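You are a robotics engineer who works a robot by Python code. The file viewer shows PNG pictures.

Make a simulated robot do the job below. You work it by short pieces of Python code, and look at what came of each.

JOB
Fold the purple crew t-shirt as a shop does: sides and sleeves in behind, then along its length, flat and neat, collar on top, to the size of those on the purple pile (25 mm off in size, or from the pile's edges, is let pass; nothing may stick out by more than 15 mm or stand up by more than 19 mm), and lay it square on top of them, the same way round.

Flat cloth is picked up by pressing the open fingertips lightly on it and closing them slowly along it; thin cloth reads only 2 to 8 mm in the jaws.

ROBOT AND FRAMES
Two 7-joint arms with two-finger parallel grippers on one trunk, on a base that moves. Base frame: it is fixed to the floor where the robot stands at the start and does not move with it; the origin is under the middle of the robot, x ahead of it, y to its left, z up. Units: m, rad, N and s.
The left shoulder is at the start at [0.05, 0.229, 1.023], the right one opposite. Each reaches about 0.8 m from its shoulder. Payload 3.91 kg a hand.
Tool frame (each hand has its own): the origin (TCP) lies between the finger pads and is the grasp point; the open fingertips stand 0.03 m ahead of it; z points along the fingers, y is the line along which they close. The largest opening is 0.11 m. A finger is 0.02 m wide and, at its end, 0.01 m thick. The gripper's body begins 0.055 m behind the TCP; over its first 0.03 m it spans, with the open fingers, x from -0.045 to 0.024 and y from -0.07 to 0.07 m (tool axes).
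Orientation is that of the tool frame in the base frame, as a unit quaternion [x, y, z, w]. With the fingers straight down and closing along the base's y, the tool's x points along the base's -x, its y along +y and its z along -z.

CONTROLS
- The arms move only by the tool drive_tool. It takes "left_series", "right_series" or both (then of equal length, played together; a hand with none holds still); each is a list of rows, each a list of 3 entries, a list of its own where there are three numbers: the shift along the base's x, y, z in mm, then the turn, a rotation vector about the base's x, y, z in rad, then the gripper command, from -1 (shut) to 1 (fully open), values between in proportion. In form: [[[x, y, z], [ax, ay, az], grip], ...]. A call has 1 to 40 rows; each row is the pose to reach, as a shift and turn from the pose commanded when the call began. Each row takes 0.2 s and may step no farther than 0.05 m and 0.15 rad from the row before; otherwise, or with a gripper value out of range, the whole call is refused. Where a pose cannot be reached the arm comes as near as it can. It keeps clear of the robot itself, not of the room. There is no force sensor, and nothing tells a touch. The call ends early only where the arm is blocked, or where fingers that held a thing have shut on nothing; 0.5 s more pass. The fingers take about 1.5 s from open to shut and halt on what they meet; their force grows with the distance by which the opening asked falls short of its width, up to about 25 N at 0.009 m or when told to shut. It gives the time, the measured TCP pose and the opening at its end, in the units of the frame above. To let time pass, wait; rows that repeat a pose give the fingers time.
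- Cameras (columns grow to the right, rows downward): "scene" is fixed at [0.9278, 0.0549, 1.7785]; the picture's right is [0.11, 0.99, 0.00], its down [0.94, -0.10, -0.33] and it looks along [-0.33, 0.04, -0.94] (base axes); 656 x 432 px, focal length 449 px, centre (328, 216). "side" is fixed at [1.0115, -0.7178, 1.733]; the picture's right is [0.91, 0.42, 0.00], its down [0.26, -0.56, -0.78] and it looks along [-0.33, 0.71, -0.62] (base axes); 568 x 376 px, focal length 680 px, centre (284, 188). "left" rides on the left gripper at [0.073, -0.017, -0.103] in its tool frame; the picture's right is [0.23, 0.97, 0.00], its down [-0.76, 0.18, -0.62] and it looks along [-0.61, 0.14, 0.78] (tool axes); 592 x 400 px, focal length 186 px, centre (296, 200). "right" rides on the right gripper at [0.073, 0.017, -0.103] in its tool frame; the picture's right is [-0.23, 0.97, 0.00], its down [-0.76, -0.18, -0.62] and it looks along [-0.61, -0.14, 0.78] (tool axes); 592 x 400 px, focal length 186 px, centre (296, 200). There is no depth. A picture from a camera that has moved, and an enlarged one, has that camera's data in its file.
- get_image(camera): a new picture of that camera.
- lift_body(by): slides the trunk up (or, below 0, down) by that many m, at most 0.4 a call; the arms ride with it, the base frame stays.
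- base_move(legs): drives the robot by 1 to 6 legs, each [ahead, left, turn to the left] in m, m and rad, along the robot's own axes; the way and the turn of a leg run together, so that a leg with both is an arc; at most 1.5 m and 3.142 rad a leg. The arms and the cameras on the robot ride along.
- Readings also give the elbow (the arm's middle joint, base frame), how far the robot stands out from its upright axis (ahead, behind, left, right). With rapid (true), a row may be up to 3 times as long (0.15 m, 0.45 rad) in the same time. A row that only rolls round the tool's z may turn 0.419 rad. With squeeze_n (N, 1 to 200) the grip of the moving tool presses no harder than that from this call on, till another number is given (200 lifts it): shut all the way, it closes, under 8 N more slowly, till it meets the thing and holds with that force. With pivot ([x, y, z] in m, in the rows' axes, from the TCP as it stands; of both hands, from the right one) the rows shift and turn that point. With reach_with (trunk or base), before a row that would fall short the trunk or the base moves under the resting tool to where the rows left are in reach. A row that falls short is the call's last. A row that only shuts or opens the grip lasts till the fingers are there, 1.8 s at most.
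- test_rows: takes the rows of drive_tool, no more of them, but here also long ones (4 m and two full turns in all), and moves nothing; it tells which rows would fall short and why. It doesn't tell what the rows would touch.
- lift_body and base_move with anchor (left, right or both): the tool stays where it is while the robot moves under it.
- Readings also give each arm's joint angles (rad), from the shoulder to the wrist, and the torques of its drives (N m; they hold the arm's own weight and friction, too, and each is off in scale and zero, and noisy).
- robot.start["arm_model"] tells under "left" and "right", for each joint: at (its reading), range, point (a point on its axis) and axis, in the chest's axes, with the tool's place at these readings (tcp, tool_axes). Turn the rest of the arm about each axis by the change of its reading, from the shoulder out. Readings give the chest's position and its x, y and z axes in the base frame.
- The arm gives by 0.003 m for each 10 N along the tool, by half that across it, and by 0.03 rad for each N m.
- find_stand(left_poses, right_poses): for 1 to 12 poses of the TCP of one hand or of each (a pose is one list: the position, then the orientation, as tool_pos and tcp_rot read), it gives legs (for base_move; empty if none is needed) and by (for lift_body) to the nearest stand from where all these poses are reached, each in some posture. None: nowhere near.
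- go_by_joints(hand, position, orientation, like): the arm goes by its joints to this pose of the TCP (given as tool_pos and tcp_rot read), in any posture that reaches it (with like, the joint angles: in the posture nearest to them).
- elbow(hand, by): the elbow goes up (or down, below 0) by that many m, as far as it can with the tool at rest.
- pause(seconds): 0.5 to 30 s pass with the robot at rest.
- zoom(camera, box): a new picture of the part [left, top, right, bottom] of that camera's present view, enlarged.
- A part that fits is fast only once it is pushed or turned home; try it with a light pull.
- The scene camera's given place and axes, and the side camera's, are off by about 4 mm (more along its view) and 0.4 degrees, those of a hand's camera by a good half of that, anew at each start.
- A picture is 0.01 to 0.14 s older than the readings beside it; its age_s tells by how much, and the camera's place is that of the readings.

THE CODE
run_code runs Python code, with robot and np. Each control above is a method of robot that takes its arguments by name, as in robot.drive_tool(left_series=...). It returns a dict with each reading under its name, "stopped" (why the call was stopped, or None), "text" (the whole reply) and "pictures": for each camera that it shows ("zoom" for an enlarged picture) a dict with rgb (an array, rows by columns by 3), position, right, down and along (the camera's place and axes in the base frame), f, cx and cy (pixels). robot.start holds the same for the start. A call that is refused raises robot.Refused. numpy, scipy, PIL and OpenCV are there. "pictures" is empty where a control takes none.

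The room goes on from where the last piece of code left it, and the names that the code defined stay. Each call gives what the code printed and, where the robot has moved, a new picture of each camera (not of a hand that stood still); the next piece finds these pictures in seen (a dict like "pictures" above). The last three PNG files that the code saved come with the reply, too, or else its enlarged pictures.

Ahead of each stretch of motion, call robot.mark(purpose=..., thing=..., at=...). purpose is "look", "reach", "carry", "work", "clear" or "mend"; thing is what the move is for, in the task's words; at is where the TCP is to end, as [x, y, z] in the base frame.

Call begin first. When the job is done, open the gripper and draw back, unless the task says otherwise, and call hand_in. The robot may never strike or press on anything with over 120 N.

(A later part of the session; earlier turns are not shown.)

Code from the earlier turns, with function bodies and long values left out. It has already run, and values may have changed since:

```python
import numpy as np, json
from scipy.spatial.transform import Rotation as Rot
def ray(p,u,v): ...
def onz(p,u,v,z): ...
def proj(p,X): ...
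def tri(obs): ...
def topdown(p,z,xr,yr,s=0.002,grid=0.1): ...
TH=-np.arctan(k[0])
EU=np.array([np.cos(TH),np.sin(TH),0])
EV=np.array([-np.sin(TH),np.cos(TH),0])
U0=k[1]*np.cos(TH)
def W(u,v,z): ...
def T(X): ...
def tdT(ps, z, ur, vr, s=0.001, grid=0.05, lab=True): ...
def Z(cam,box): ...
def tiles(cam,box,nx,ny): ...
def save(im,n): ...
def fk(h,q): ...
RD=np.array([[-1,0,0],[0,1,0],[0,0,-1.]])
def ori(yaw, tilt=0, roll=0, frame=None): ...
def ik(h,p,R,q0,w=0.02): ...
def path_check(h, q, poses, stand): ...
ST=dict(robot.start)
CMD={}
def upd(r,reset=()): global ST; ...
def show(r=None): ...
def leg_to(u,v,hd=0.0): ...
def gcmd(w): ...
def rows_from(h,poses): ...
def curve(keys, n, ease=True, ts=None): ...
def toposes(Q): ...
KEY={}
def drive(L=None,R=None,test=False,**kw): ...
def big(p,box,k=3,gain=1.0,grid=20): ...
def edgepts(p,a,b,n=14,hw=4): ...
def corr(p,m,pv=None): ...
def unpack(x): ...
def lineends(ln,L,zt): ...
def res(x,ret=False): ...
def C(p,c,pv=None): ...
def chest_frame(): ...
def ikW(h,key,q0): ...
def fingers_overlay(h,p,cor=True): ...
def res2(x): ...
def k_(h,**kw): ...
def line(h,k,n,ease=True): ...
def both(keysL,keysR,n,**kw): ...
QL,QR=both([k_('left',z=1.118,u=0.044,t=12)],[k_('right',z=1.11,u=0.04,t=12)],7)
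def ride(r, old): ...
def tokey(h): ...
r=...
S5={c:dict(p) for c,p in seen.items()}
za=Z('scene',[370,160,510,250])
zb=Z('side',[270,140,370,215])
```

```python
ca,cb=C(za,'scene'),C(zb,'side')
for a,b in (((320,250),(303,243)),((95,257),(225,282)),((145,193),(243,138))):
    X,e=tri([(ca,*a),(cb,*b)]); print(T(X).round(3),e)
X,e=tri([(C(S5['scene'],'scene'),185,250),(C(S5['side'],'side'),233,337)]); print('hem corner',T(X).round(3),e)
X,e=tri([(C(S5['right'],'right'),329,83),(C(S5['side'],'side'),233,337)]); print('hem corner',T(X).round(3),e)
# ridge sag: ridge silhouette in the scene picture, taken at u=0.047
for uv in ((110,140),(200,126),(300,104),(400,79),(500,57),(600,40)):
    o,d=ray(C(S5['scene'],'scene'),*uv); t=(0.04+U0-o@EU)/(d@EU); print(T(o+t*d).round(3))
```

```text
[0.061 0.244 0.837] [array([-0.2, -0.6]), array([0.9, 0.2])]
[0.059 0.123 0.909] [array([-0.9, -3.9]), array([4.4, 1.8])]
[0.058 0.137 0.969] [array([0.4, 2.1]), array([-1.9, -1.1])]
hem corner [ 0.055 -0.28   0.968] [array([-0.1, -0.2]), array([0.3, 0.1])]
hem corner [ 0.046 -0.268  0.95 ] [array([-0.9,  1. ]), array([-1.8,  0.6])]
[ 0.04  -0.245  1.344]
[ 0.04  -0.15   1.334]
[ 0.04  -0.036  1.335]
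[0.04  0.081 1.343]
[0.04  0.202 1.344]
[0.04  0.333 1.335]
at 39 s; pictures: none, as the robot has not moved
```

```python
ZL,ZR=0.8362,0.8283   # told TCP z with the fingertips pressed on two layers, hand upright
def tipkey(h,u,v,hh,yaw,tilt,g,roll=0):
    # fingertip centre at (u,v), hh above its touch height
    R=ori(yaw,tilt,roll,frame=0); d=R[:,2]*0.03
    return np.array([u-d[0],v-d[1],(ZL if h=='left' else ZR)-0.03+hh-d[2],yaw,tilt,roll,g])
def pair(u,hh,tilt,g=-1): return tipkey('left',u+0.004,0.374,hh,-90,tilt,g),tipkey('right',u,-0.268,hh,-270,tilt,g)
pts=[(0.005,0.515,14),(-0.015,0.495,15),(0.02,0.462,14),(0.09,0.40,13),(0.13,0.363,12),(0.273,0.25,12)]
kl,kr=zip(*[pair(*p) for p in pts])
QL,QR=both(list(kl),list(kr),24,ts=[0,0.06,0.11,0.17,0.27,0.33,0.52])
drive(L=QL,R=QR,test=True)
robot.mark(purpose='work',thing='purple crew t-shirt, lay face down with the first side folded',at=W(0.50,-0.268,0.835).tolist())
r=drive(L=QL,R=QR); show()
```

```text
every row is in reach
t 45.1 stopped None base [-0.321  0.049  1.272] hd -0.0
left [0.2707 0.3748 1.087 ] cmd [0.2708 0.374  1.0855] w 0.0035 q [1.887, 0.782, -2.1, 1.314, -1.372, 1.159, 2.046] tq [14.69, -1.06, 5.87, -2.66, -0.28, -0.05, -0.08]
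right [ 0.2664 -0.2684  1.0789] cmd [ 0.2668 -0.268   1.0776] w 0.0043 q [1.873, 0.775, -2.094, 1.346, -1.393, 1.141, 2.086] tq [16.22, -0.41, 4.23, -1.76, -0.41, -0.12, 0.09]
at 45 s; pictures: scene, right, left, side
```

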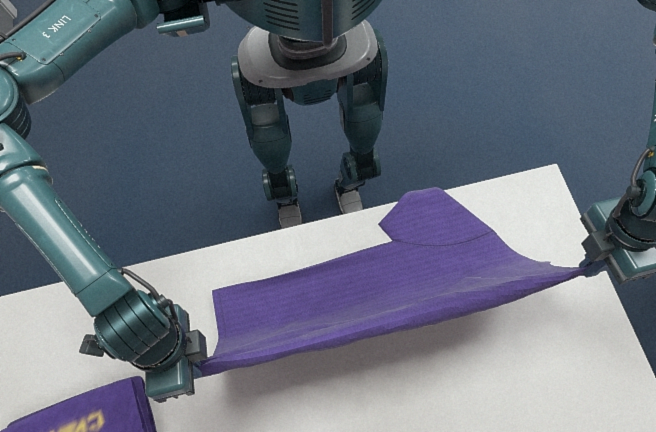

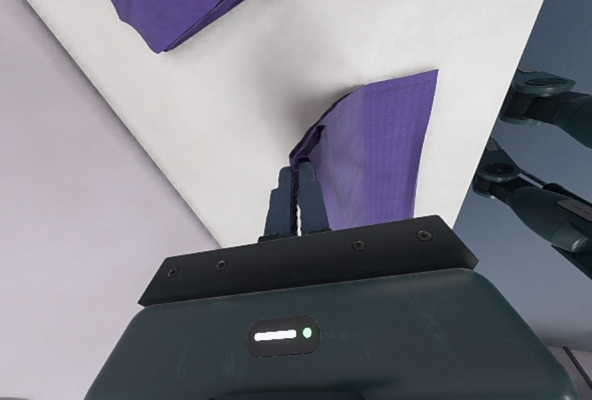

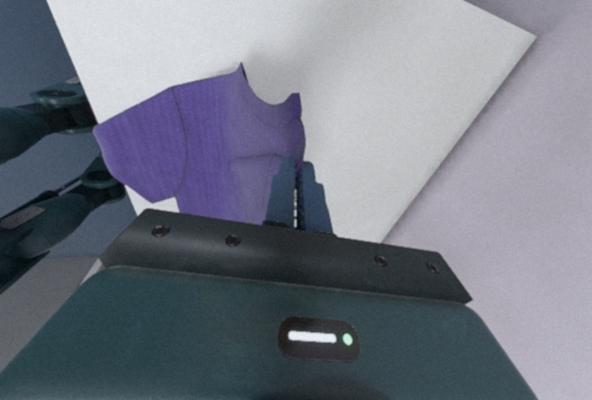

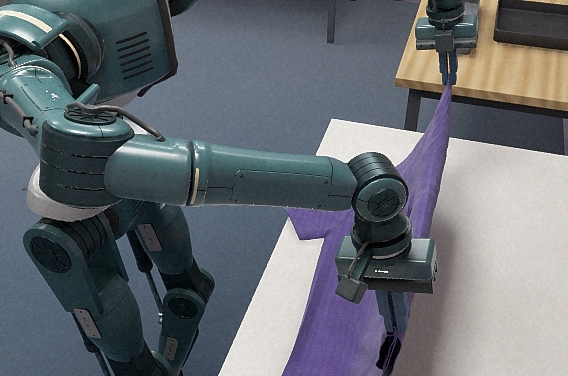

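```python
def scene_td(z=0.803,ur=(-0.1,0.62),vr=(-0.45,0.6),box=[100,140,656,432],name='a.png',s=0.001):
    ts_=[C(p,'scene') for p in tiles('scene',box,2,1)]
    save(tdT(ts_,z,ur,vr,s=s),name); return ts_
scene_td()
zlf=Z('left',[80,40,330,220]); save(zlf['rgb'],'b.png')
```

```text
at 46 s; pictures: a.png, b.png
```

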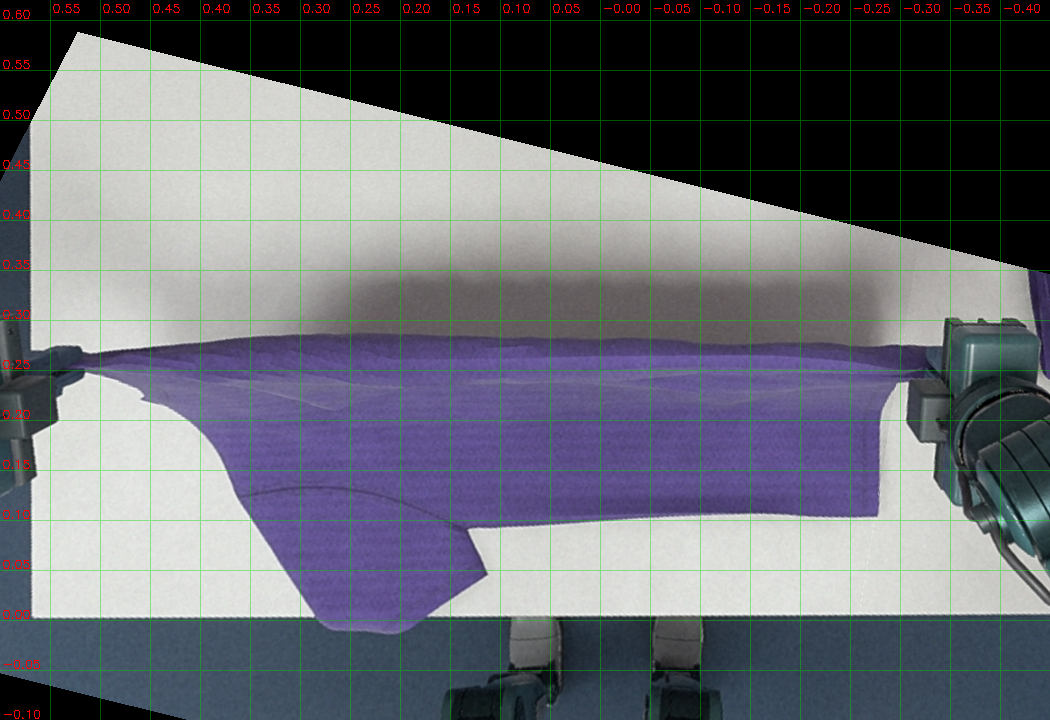

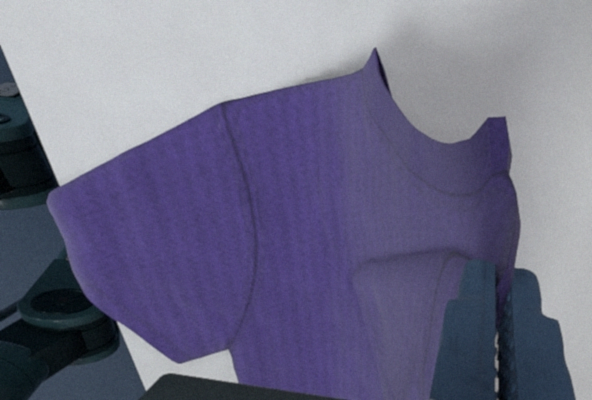

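```python
robot.mark(purpose='work',thing='purple crew t-shirt, lay face down with the first side folded',at=W(0.50,-0.268,0.835).tolist())
old=ST; r=robot.base_move(legs=[leg_to(-0.13,0.05)],anchor='both'); ride(r,old); show(); print(r['text'][:200]); print(KEY)
pts=[(0.36,0.17,15),(0.44,0.10,19),(0.495,0.04,22),(0.510,0.012,23)]
kl,kr=zip(*[pair(*p) for p in pts])
QL,QR=both(list(kl),list(kr),14)
drive(L=QL,R=QR,test=True)
```

```text
t 52.7 stopped stopped in leg 1: the robot was blocked (the scanner: something stands in the base's way); the commanded pose is now the measured one base [-0.162  0.048  1.272] hd -0.3
left [0.2693 0.3748 1.0864] cmd [0.2693 0.3748 1.0864] w 0.0035 q [2.121, 1.203, -2.218, 2.026, -1.607, 1.227, 2.367] tq [9.04, -4.05, 6.06, -1.33, -0.37, 0.04, -0.06]
right [ 0.2649 -0.269   1.0793] cmd [ 0.2649 -0.269   1.0793] w 0.0043 q [2.103, 1.19, -2.22, 2.051, -1.625, 1.206, 2.4] tq [10.25, -3.45, 4.55, -1.09, -0.48, 0.1, 0.05]
t: 52.7
left_tool_pos: [0.8102, 0.4914, 1.0864]
left_tcp_rot: [0.652, 0.751, 0.079, 0.067]
left_width: 0.0035
left_joint angles: [2.121, 1.203, -2.218, 2.026, -1.607, 1.227, 2.367]
left_joint torques:
{'right': array([ 2.64876245e-01, -2.69041352e-01,  1.07930000e+00, -2.69848203e+02,
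        1.20519991e+01,  1.56813483e-01, -1.00000000e+00]), 'left': array([  0.26932831,   0.37481214,   1.0864    , -89.84726349,
        11.89119459,   0.16797367,  -1.        ])}
every row is in reach
at 53 s; pictures: scene, side
```

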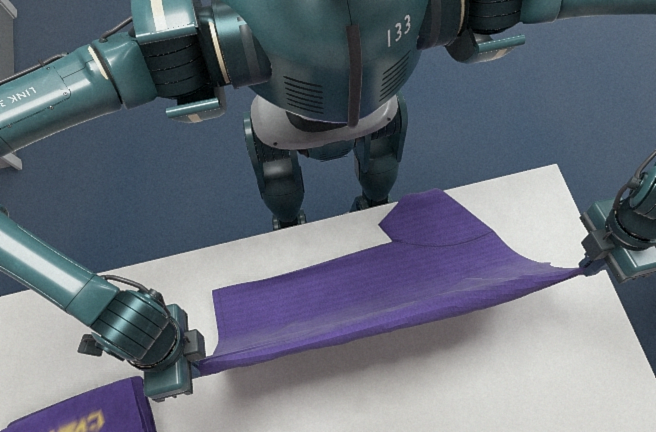

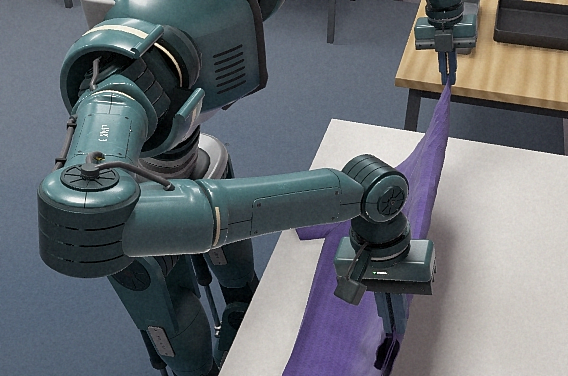

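```python
pts=[(0.36,0.17,16),(0.44,0.10,21),(0.495,0.04,25),(0.510,0.012,26)]
kl,kr=zip(*[pair(*p) for p in pts])
QL,QR=both(list(kl),list(kr),14)
r=drive(L=QL,R=QR); show()
zr=Z('right',[200,90,400,230]); zlf=Z('left',[170,80,370,220]); zs=Z('side',[300,120,568,376])
```

```text
t 56.6 stopped None base [-0.162  0.048  1.272] hd -0.3
left [0.5013 0.3741 0.8454] cmd [0.5008 0.374  0.8452] w 0.0035 q [1.215, 0.421, -1.923, 0.557, -1.412, 0.585, 1.766] tq [15.79, 1.33, 3.21, -2.28, -0.15, -0.51, -0.02]
right [ 0.4966 -0.2675  0.8374] cmd [ 0.4968 -0.268   0.8373] w 0.0043 q [1.21, 0.407, -1.944, 0.569, -1.429, 0.572, 1.81] tq [18.52, 2.77, 2.08, -1.56, -0.18, -0.36, 0.09]
at 57 s; pictures: scene, right, left, side, 081_zoom.png, 082_zoom.png, 083_zoom.png
```

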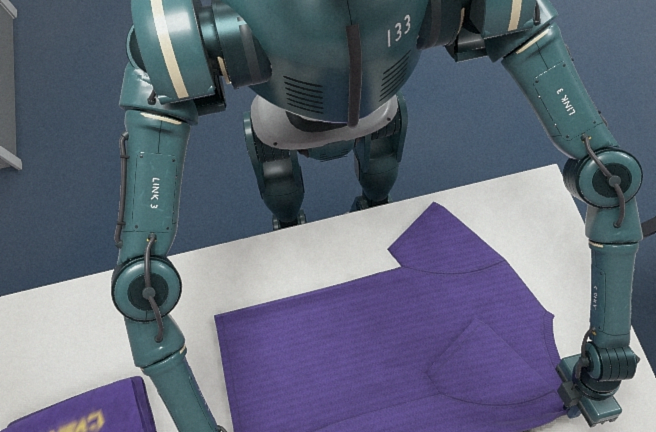

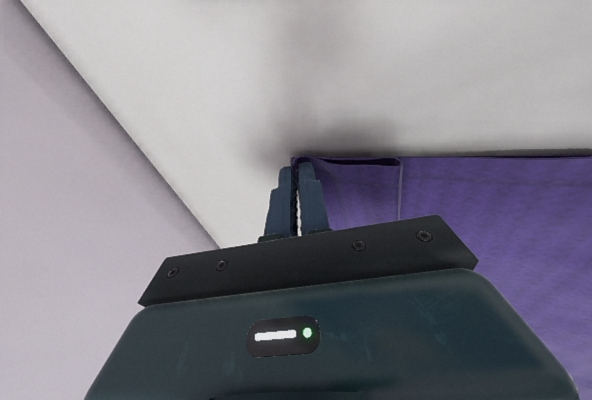

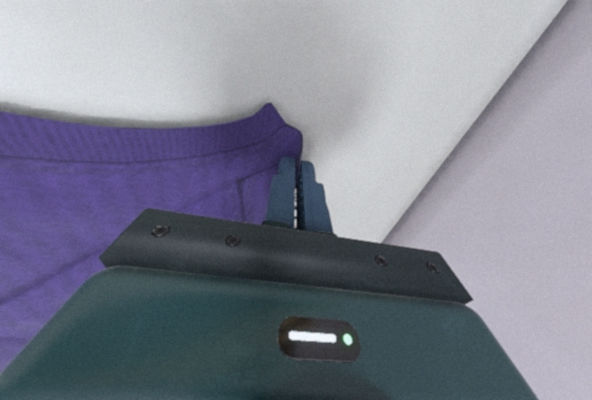

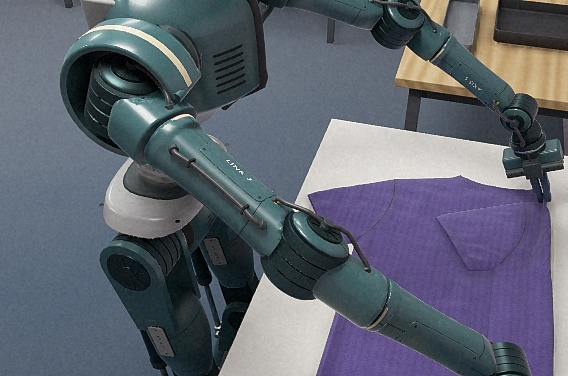

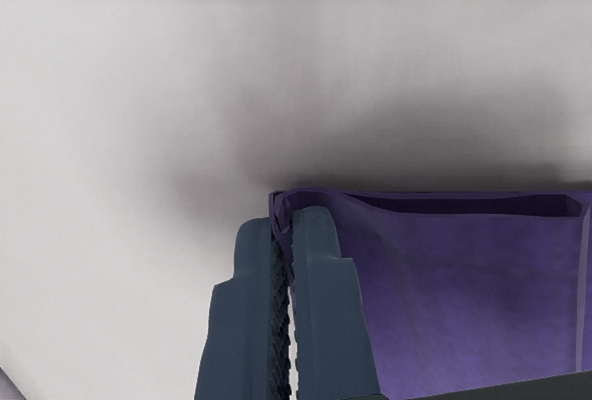

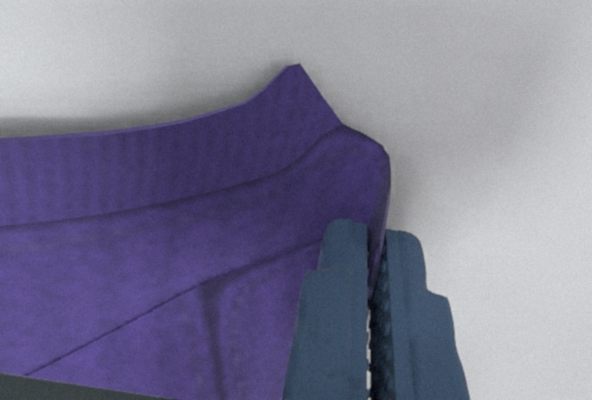

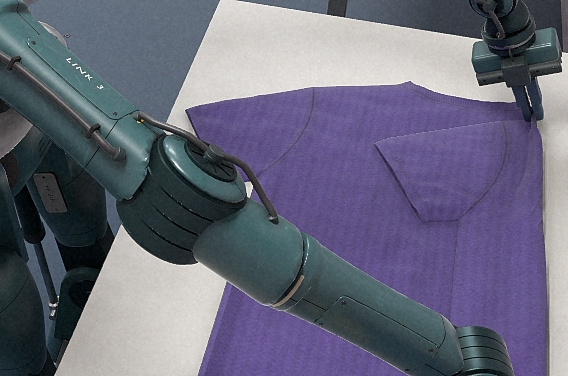

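```python
G24=gcmd(0.024); G40=gcmd(0.040)
robot.mark(purpose='clear',thing='purple crew t-shirt, first fold',at=W(0.42,-0.268,0.96).tolist())
def pairQ(pts): 
    kl,kr=zip(*[pair(*p) for p in pts]); return np.array(kl),np.array(kr)
QL,QR=pairQ([(0.514,0.014,26,gcmd(0.013)),(0.519,0.017,26.5,G24),(0.522,0.020,27,G24),(0.527,0.030,27,G24),(0.531,0.045,27,G24),(0.528,0.07,26,gcmd(0.03)),(0.51,0.10,24,gcmd(0.035)),(0.48,0.125,21,G40),(0.445,0.14,18,G40),(0.42,0.145,16,G40)])
drive(L=QL,R=QR,test=True)
r=drive(L=QL,R=QR); show()
zr=Z('right',[230,110,430,250]); zlf=Z('left',[260,110,460,250]); zs=Z('side',[400,150,568,300])
```

```text
every row is in reach
t 59.9 stopped None base [-0.162  0.048  1.275] hd -0.3
left [0.4165 0.3742 0.9801] cmd [0.4157 0.374  0.98  ] w 0.0406 q [1.67, 0.801, -2.112, 1.36, -1.564, 0.888, 2.164] tq [14.0, -0.82, 5.83, -1.53, -0.17, -0.24, -0.06]
right [ 0.4124 -0.2668  0.9723] cmd [ 0.4117 -0.268   0.9721] w 0.0403 q [1.648, 0.789, -2.1, 1.375, -1.59, 0.885, 2.201] tq [15.17, -0.46, 4.35, -1.61, -0.1, -0.07, 0.05]
at 60 s; pictures: scene, right, left, side, 087_zoom.png, 088_zoom.png, 089_zoom.png
```

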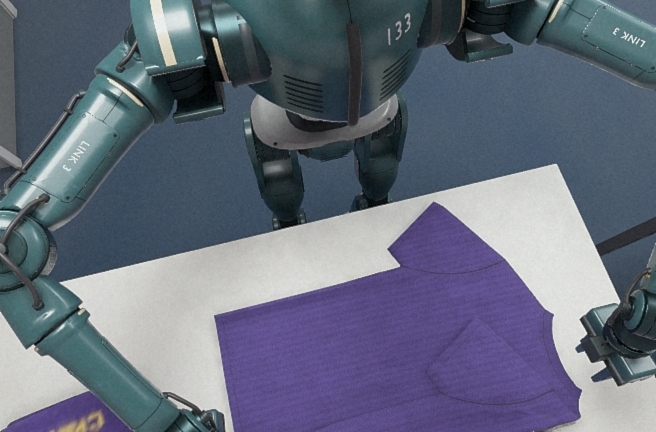

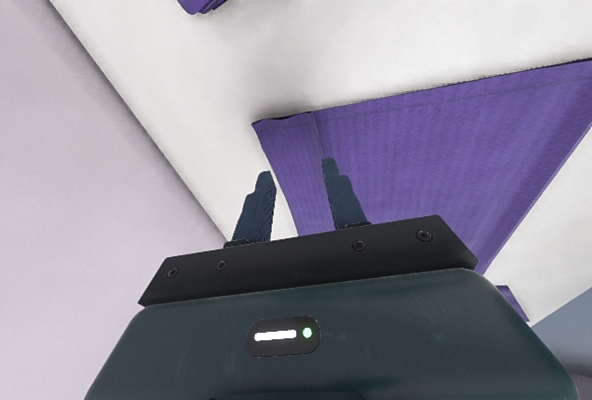

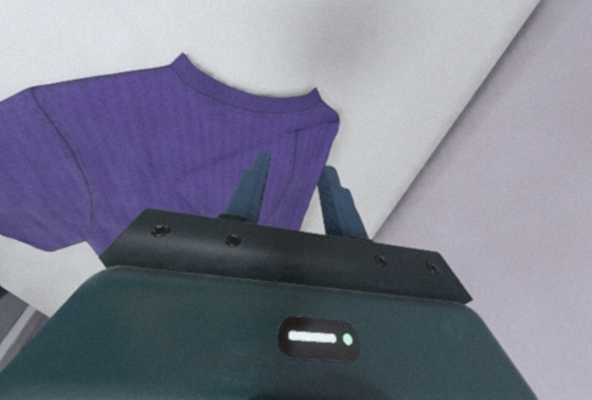

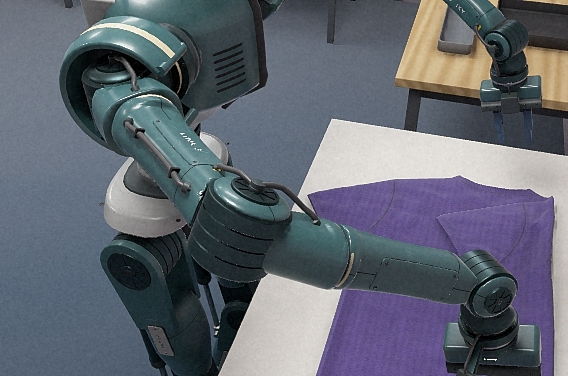

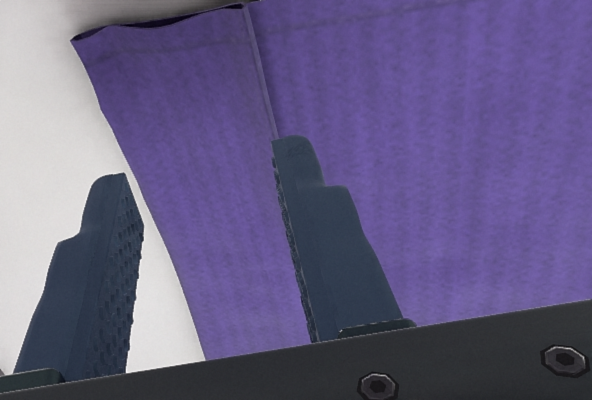

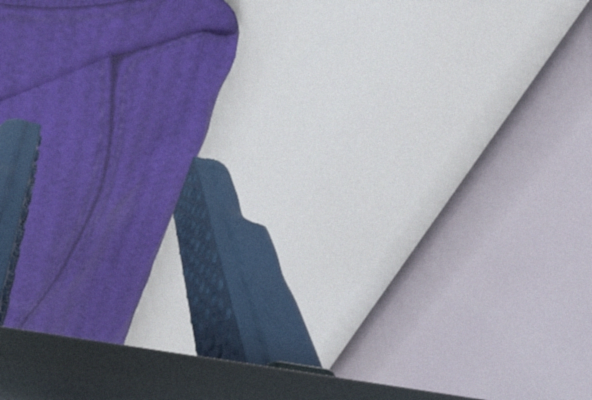

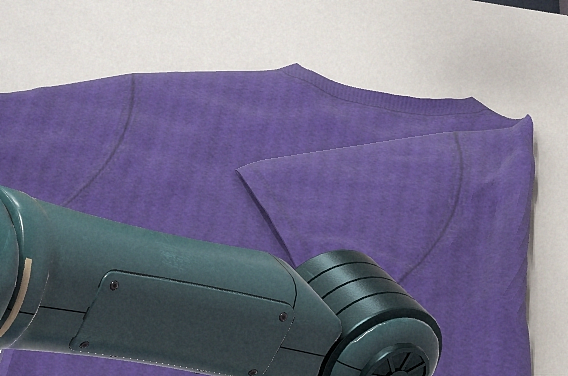

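```python
S6={c:dict(p) for c,p in seen.items()}
scene_td(z=0.804,ur=(-0.05,0.62),vr=(-0.4,0.55))
def cam_td(cam,box,z,ur,vr,name,nx=2,ny=1,s=0.001):
    ts_=[C(p,cam) for p in tiles(cam,box,nx,ny)]; im=tdT(ts_,z,ur,vr,s=s)
    if name: save(im,name)
    return im
cam_td('side',[290,150,568,376],0.804,(-0.05,0.62),(-0.4,0.55),'b.png',1,1)
a=cam_td('right',[230,40,592,330],0.804,(0.05,0.62),(-0.4,0.1),None,2,1)
b=cam_td('left',[0,30,360,260],0.804,(0.05,0.62),(0.1,0.55),None,2,1)
save(np.hstack([b,a]),'c.png')
```

```text
at 60 s; pictures: a.png, b.png, c.png
```

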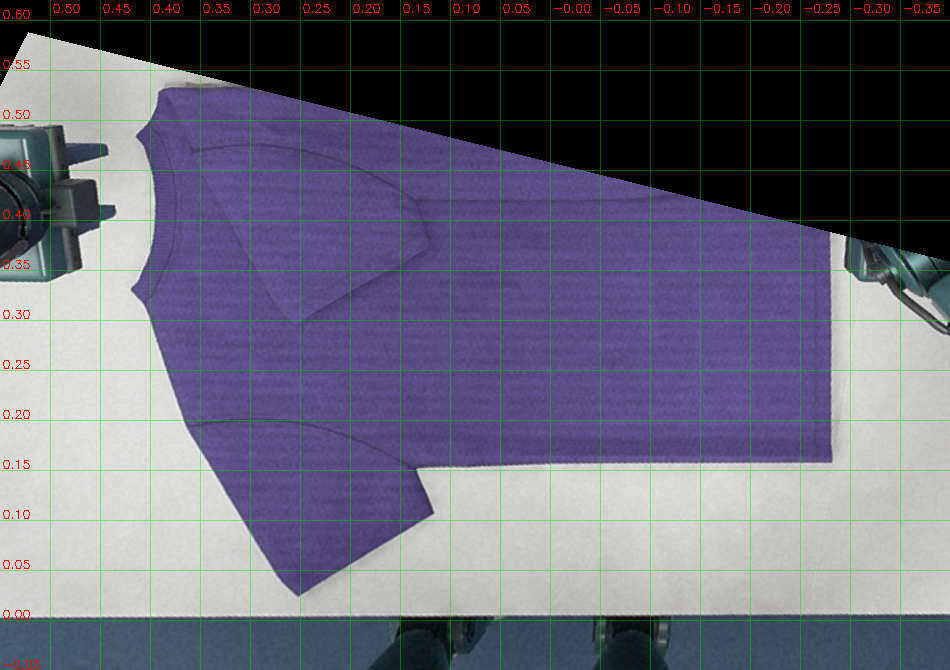

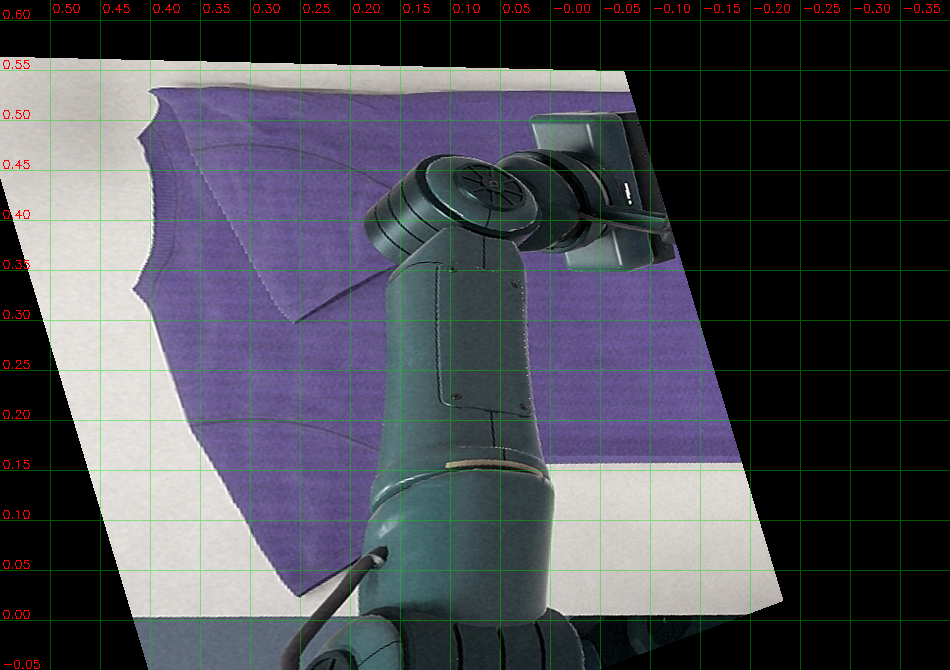

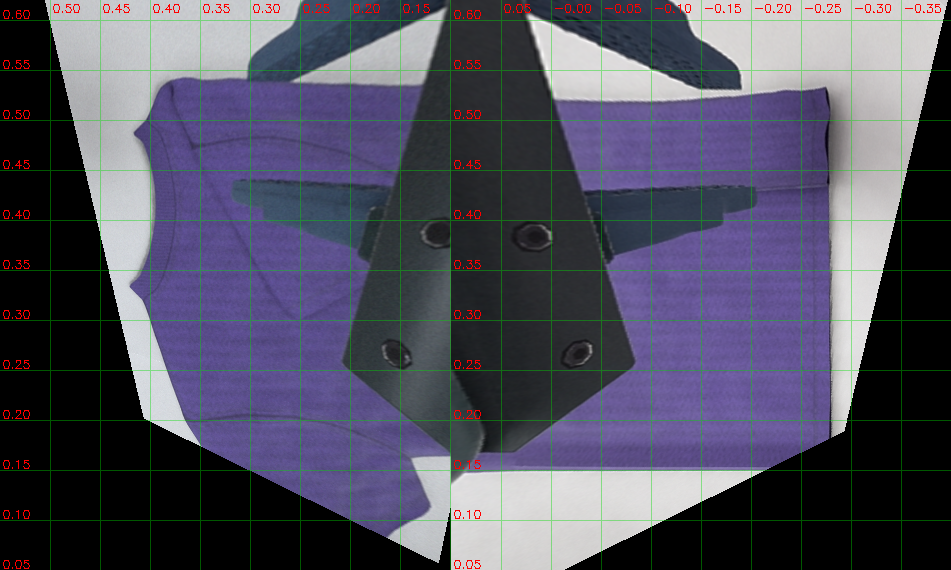

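```python
G36=gcmd(0.036); G42=gcmd(0.042)
kl=[tipkey('left',0.22,0.30,0.13,-90,9,G42),tipkey('left',0.07,0.255,0.06,-90,4,G42),tipkey('left',0.044,0.250,0.018,-90,3,G42)]
kr=[tipkey('right',0.29,-0.267,0.12,-270,9,G36),tipkey('right',0.19,-0.266,0.06,-270,4,G36),tipkey('right',0.172,-0.266,0.018,-270,3,G36)]
QL,QR=both(kl,kr,14,ts=[0,0.42,0.8,1])
drive(L=QL,R=QR,test=True)
def qpath(h,Q):
    q=np.array(ST[h+'_joint angles'])
    for k in Q[::2].tolist()+[Q[-1]]:
        q,e,er=ikW(h,k,q); print(h,np.round(k[:5],2),q.round(2),'%.3f'%e)
qpath('left',QL); qpath('right',QR)
```

```text
every row is in reach
left [  0.39   0.36   0.98 -90.    15.11] [ 1.7   0.84 -2.14  1.49 -1.62  0.9   2.26] 0.000
left [  0.33   0.34   0.98 -90.    12.88] [ 1.75  0.93 -2.18  1.77 -1.75  0.95  2.47] 0.000
left [  0.25   0.31   0.97 -90.    10.35] [ 1.76  1.01 -2.21  2.03 -1.88  1.01  2.69] 0.000
left [  0.18   0.29   0.96 -90.     7.79] [ 1.71  1.04 -2.24  2.26 -2.04  1.07  2.91] 0.000
left [  0.11   0.27   0.92 -90.     5.33] [ 1.02  1.11 -1.71  2.4  -2.31  1.33  2.97] 0.000
left [ 6.00e-02  2.50e-01  8.90e-01 -9.00e+01  3.84e+00] [ 0.63  1.08 -1.49  2.41 -2.5   1.4   2.97] 0.000
left [ 5.00e-02  2.50e-01  8.60e-01 -9.00e+01  3.15e+00] [ 0.5   1.05 -1.47  2.37 -2.6   1.38  2.97] 0.000
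left [ 4.0e-02  2.5e-01  8.5e-01 -9.0e+01  3.0e+00] [ 0.48  1.03 -1.48  2.34 -2.62  1.36  2.97] 0.000
right [   0.4    -0.27    0.97 -270.     15.11] [ 1.67  0.83 -2.12  1.45 -1.62  0.89  2.24] 0.000
right [   0.36   -0.27    0.97 -270.     12.88] [ 1.69  0.9  -2.15  1.6  -1.67  0.92  2.32] 0.000
right [   0.31   -0.27    0.96 -270.     10.35] [ 1.7   0.99 -2.19  1.75 -1.74  0.94  2.4 ] 0.000
right [ 2.60e-01 -2.70e-01  9.40e-01 -2.70e+02  7.79e+00] [ 1.7   1.06 -2.23  1.89 -1.82  0.94  2.48] 0.000
right [ 2.10e-01 -2.70e-01  9.10e-01 -2.70e+02  5.33e+00] [ 1.64  1.12 -2.28  1.99 -1.93  0.93  2.56] 0.000
right [ 1.80e-01 -2.70e-01  8.80e-01 -2.70e+02  3.84e+00] [ 1.57  1.13 -2.31  2.01 -2.01  0.88  2.63] 0.000
right [ 1.70e-01 -2.70e-01  8.60e-01 -2.70e+02  3.15e+00] [ 1.5   1.1  -2.32  1.98 -2.07  0.83  2.67] 0.000
right [ 1.7e-01 -2.7e-01  8.5e-01 -2.7e+02  3.0e+00] [ 1.47  1.08 -2.33  1.96 -2.09  0.81  2.69] 0.000
at 60 s; pictures: scene, side
```

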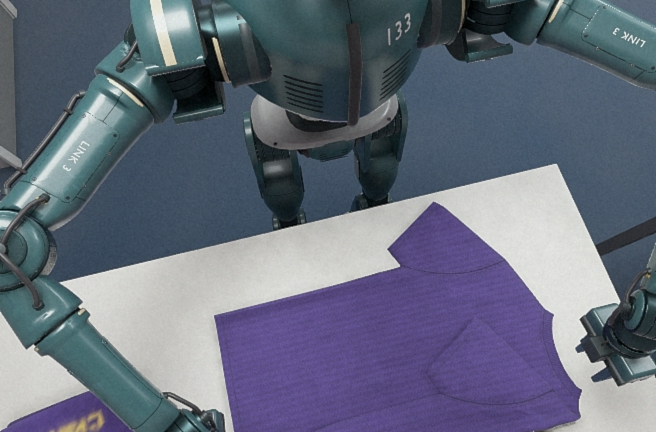

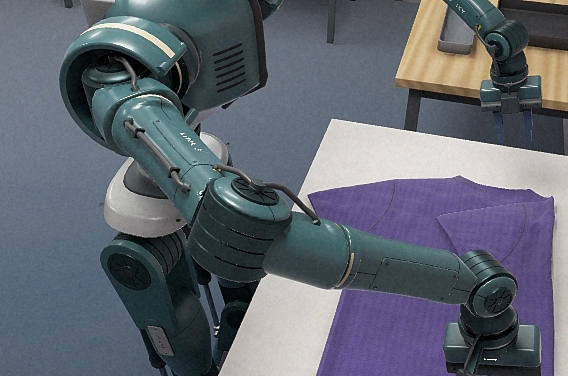

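```python
kl=[tipkey('left',0.22,0.30,0.13,-104,9,G42),tipkey('left',0.07,0.253,0.06,-112,4,G42),tipkey('left',0.043,0.245,0.018,-112,3,G42)]
QL,QR=both(kl,kr,14,ts=[0,0.42,0.8,1])
qpath('left',QL)
robot.mark(purpose='reach',thing='purple crew t-shirt, near sleeve and hem corner',at=W(0.043,0.245,0.835).tolist())
r=drive(L=QL,R=QR); show()
zr=Z('right',[235,105,385,205]); zlf=Z('left',[215,95,375,205])
```

```text
left [  0.39   0.36   0.98 -91.91  15.11] [ 1.7   0.84 -2.14  1.49 -1.62  0.9   2.23] 0.000
left [  0.33   0.34   0.98 -96.57  12.88] [ 1.75  0.93 -2.18  1.77 -1.75  0.95  2.36] 0.000
left [   0.25    0.31    0.97 -101.55   10.35] [ 1.77  1.   -2.22  2.03 -1.88  1.    2.49] 0.000
left [   0.18    0.29    0.96 -106.2     7.79] [ 1.73  1.03 -2.27  2.26 -2.03  1.06  2.64] 0.000
left [ 1.1000e-01  2.6000e-01  9.2000e-01 -1.1057e+02  5.3300e+00] [ 1.57  0.98 -2.31  2.4  -2.27  1.1   2.83] 0.000
left [ 6.00e-02  2.50e-01  8.90e-01 -1.12e+02  3.84e+00] [ 1.4   0.91 -2.34  2.41 -2.46  1.13  2.97] 0.000
left [ 4.00e-02  2.50e-01  8.60e-01 -1.12e+02  3.15e+00] [ 1.21  0.9  -2.25  2.37 -2.55  1.16  2.97] 0.000
left [ 4.00e-02  2.40e-01  8.50e-01 -1.12e+02  3.00e+00] [ 1.16  0.9  -2.24  2.34 -2.58  1.16  2.97] 0.000
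t 63.1 stopped None base [-0.162  0.048  1.273] hd -0.3
left [0.0415 0.2456 0.8545] cmd [0.0414 0.245  0.8542] w 0.0406 q [0.934, 0.983, -1.976, 2.349, -2.588, 1.248, 2.82] tq [5.88, 2.77, 2.79, 3.55, -0.05, -0.05, -0.01]
right [ 0.1709 -0.2647  0.8462] cmd [ 0.1704 -0.266   0.8463] w 0.0374 q [1.281, 1.145, -2.082, 1.965, -2.119, 0.902, 2.623] tq [9.46, 3.07, 3.06, 2.55, -0.07, 0.0, 0.11]
at 63 s; pictures: scene, right, left, side, 101_zoom.png, 102_zoom.png
```

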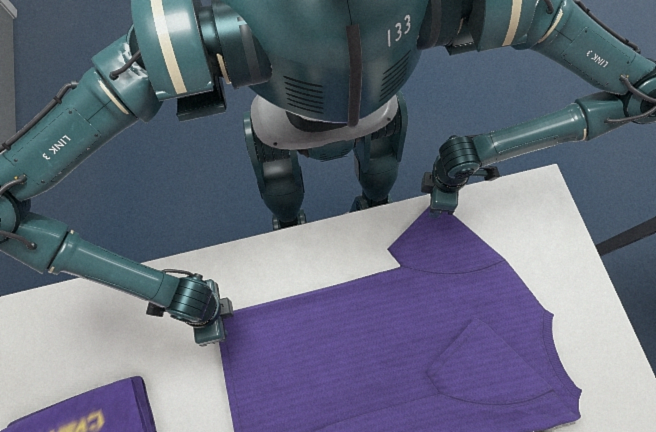

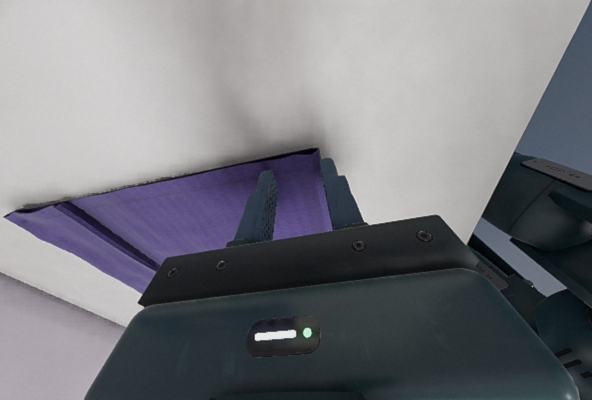

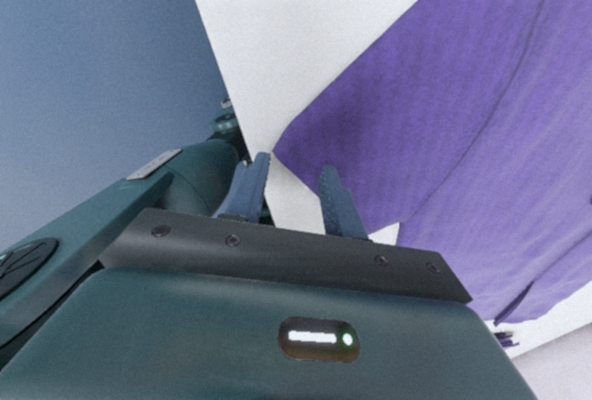

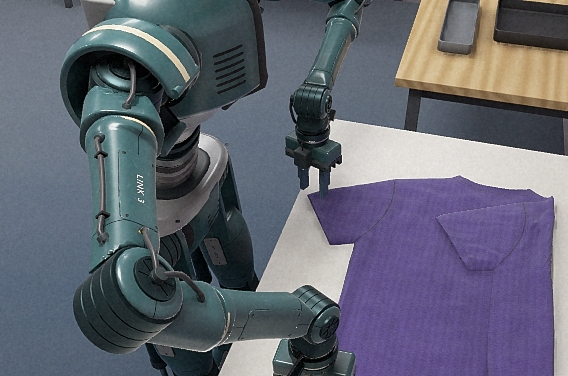

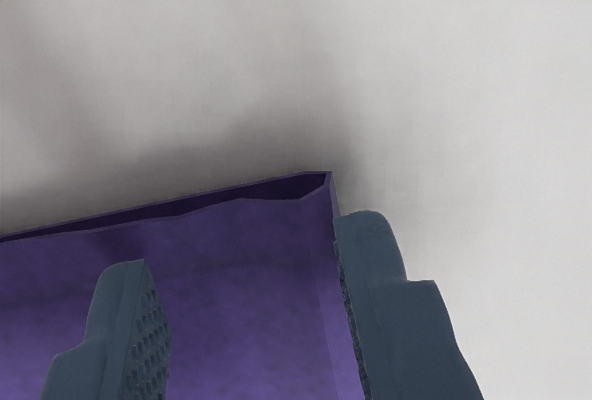

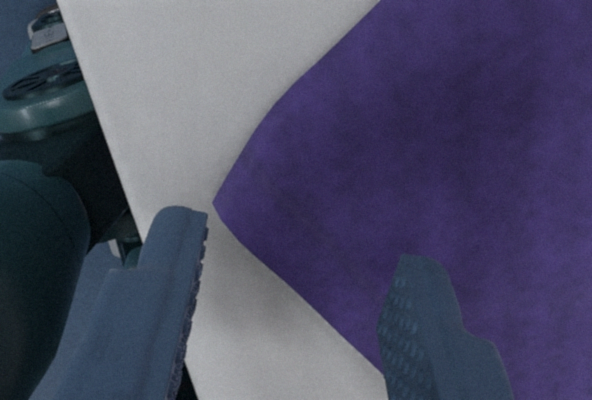

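```python
show()
def tipsT(h):
    P=np.array(ST[h+'_tool_pos']); R=Rot.from_quat(ST[h+'_tcp_rot']).as_matrix(); w=ST[h+'_width']
    return [T(P+R@np.array([0,sg*w/2,0.03])).round(4) for sg in (-1,1)]
print('left tips',tipsT('left'),'right tips',tipsT('right'))
print('sleeve tip',T(onz(C(zlf,'left'),213,202,ZL-0.03)).round(4))
print('hem corner low',T(onz(C(zr,'right'),331,172,ZR-0.031)).round(4),'seam',T(onz(C(zr,'right'),368,398,ZR-0.027)).round(4))
```

```text
t 63.1 stopped None base [-0.162  0.048  1.273] hd -0.3
left [0.0415 0.2456 0.8545] cmd [0.0414 0.245  0.8542] w 0.0406 q [0.934, 0.983, -1.976, 2.349, -2.588, 1.248, 2.82] tq [5.88, 2.77, 2.79, 3.55, -0.05, -0.05, -0.01]
right [ 0.1709 -0.2647  0.8462] cmd [ 0.1704 -0.266   0.8463] w 0.0374 q [1.281, 1.145, -2.082, 1.965, -2.119, 0.902, 2.623] tq [9.46, 3.07, 3.06, 2.55, -0.07, 0.0, 0.11]
left tips [array([0.0243, 0.2531, 0.8235]), array([0.0619, 0.2379, 0.8256])] right tips [array([ 0.1912, -0.2647,  0.8173]), array([ 0.1539, -0.2647,  0.8152])]
sleeve tip [0.0272 0.2585 0.8062]
hem corner low [ 0.1521 -0.276   0.7973] seam [ 0.1524 -0.2137  0.8013]
at 63 s; pictures: none, as the robot has not moved
```

```python
robot.mark(purpose='reach',thing='purple crew t-shirt, near sleeve and hem corner',at=W(0.043,0.25,0.834).tolist())
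r=drive(L=line('left',tipkey('left',0.044,0.250,-0.002,-112,3,G42),4),R=line('right',tipkey('right',0.168,-0.266,-0.001,-270,3,G36),4)); show()
zr=Z('right',[235,105,385,205]); zlf=Z('left',[215,95,375,205]); zs=Z('side',[275,150,365,220])
```

```text
t 64.5 stopped None base [-0.162  0.048  1.273] hd -0.3
left [0.0428 0.2505 0.8343] cmd [0.0424 0.25   0.8342] w 0.0406 q [0.901, 0.977, -1.983, 2.285, -2.618, 1.196, 2.806] tq [6.15, 2.68, 3.1, 4.26, -0.02, 0.03, -0.03]
right [ 0.1664 -0.265   0.8293] cmd [ 0.1664 -0.266   0.8273] w 0.0339 q [1.239, 1.117, -2.084, 1.923, -2.129, 0.873, 2.628] tq [8.7, 1.99, 2.88, 1.3, -0.57, -0.41, 0.17]
at 65 s; pictures: scene, right, left, side, 105_zoom.png, 106_zoom.png, 107_zoom.png
```

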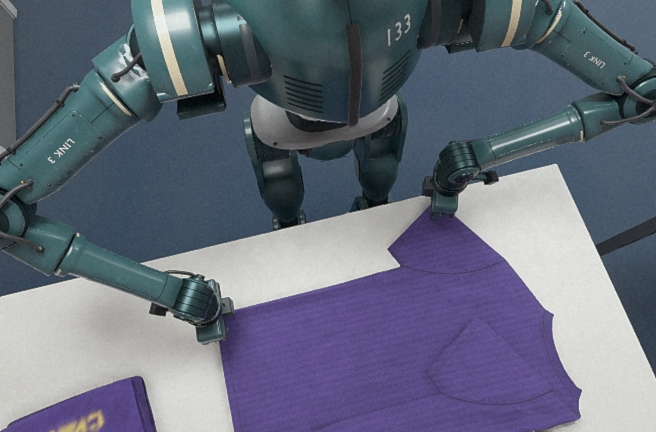

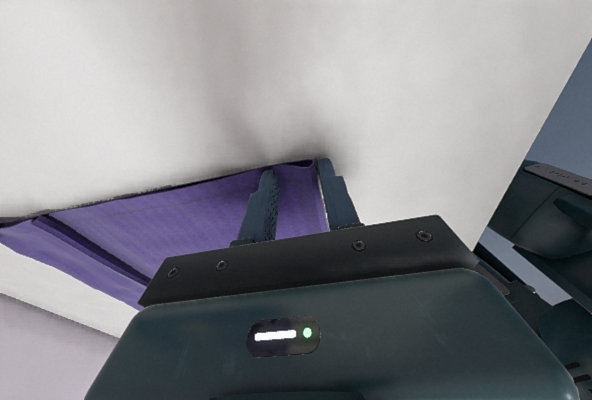

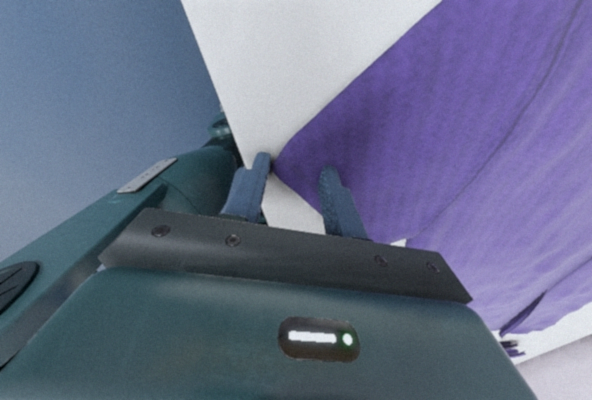

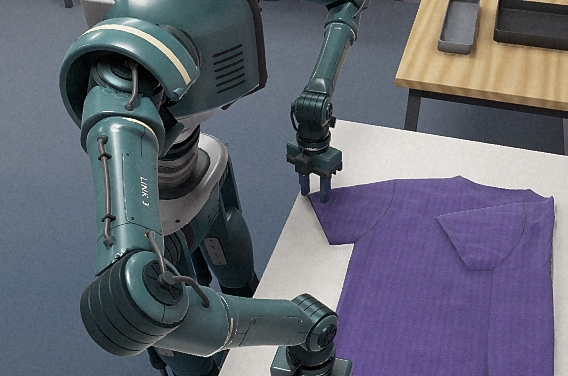

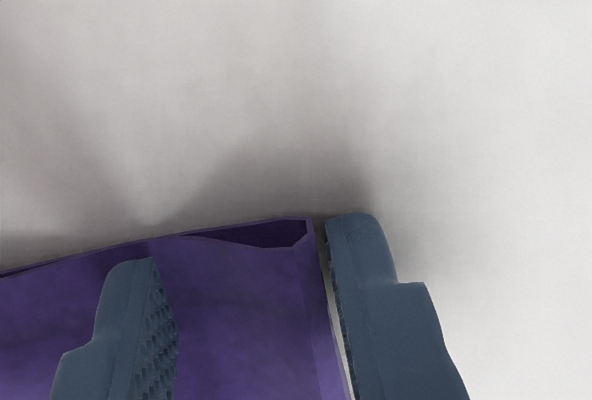

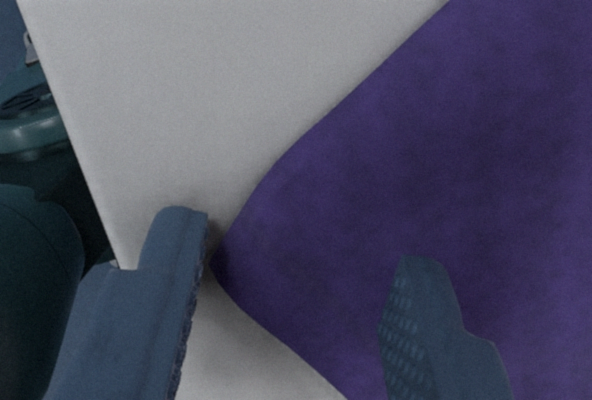

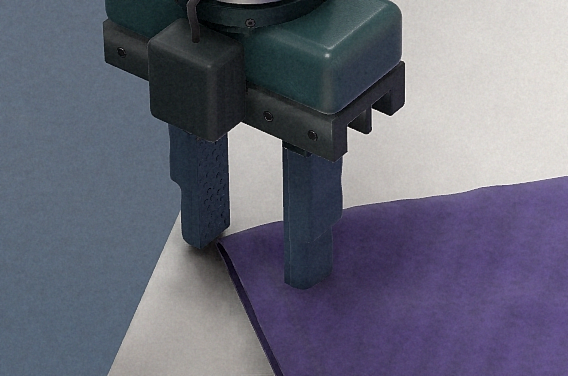

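```python
r=drive(L=line('left',k_('left',dz=-0.0045),2)); show()
zs=Z('side',[275,150,365,220])
```

```text
t 65.3 stopped None base [-0.162  0.048  1.273] hd -0.3
left [0.0436 0.2504 0.832 ] cmd [0.0424 0.25   0.8297] w 0.0403 q [0.895, 0.974, -1.981, 2.276, -2.616, 1.19, 2.803] tq [5.33, 2.11, 2.24, 2.49, 0.01, -0.21, -0.09]
right [ 0.1676 -0.2652  0.8299] cmd [ 0.1664 -0.266   0.8273] w 0.0368 q [1.237, 1.117, -2.082, 1.925, -2.143, 0.873, 2.637] tq [7.02, 3.24, 2.0, 2.23, 0.28, -0.02, 0.07]
at 65 s; pictures: scene, side, 110_zoom.png
```

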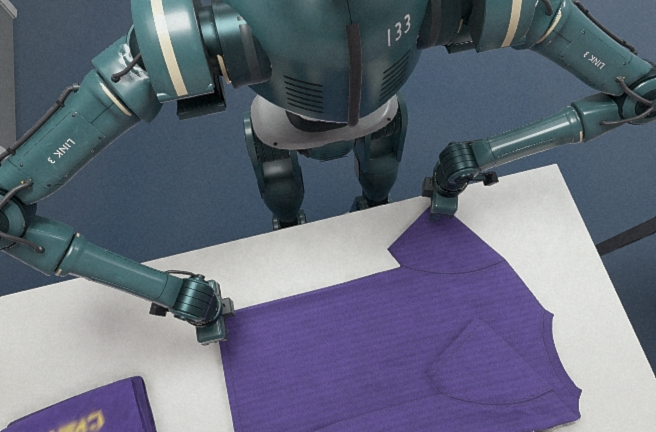

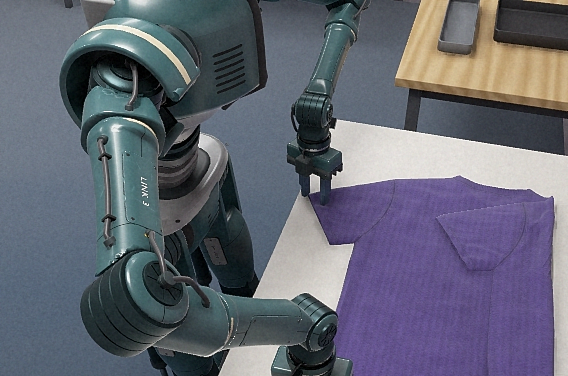

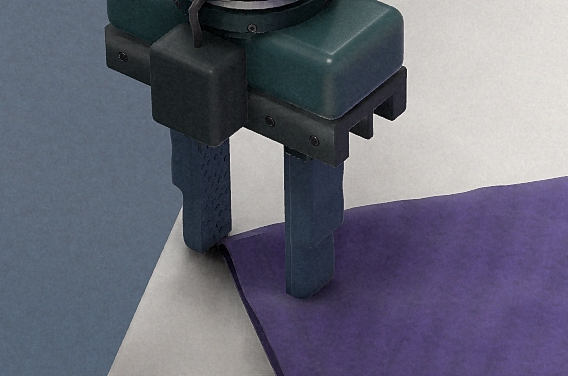

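```python
robot.mark(purpose='work',thing='purple crew t-shirt, pinch near sleeve and hem corner',at=W(0.059,0.244,0.832).tolist())
r=drive(L=line('left',k_('left',du=0.0155,dv=-0.005,g=-1),10,False),R=line('right',k_('right',du=0.014,g=-1),10,False)); show()
zr=Z('right',[235,105,385,205]); zlf=Z('left',[215,95,375,205]); zs=Z('side',[275,150,365,220])
```

```text
t 67.7 stopped None base [-0.162  0.048  1.273] hd -0.3
left [0.0573 0.245  0.8328] cmd [0.0579 0.245  0.8297] w 0.0041 q [0.915, 0.946, -1.953, 2.248, -2.564, 1.197, 2.777] tq [6.22, 2.49, 2.87, 1.55, -0.26, -0.02, -0.06]
right [ 0.18   -0.2649  0.8299] cmd [ 0.1804 -0.266   0.8273] w 0.0035 q [1.243, 1.098, -2.068, 1.887, -2.103, 0.867, 2.604] tq [7.69, 2.04, 2.31, 0.51, -0.42, -0.12, 0.09]
at 68 s; pictures: scene, right, left, side, 113_zoom.png, 114_zoom.png, 115_zoom.png
```

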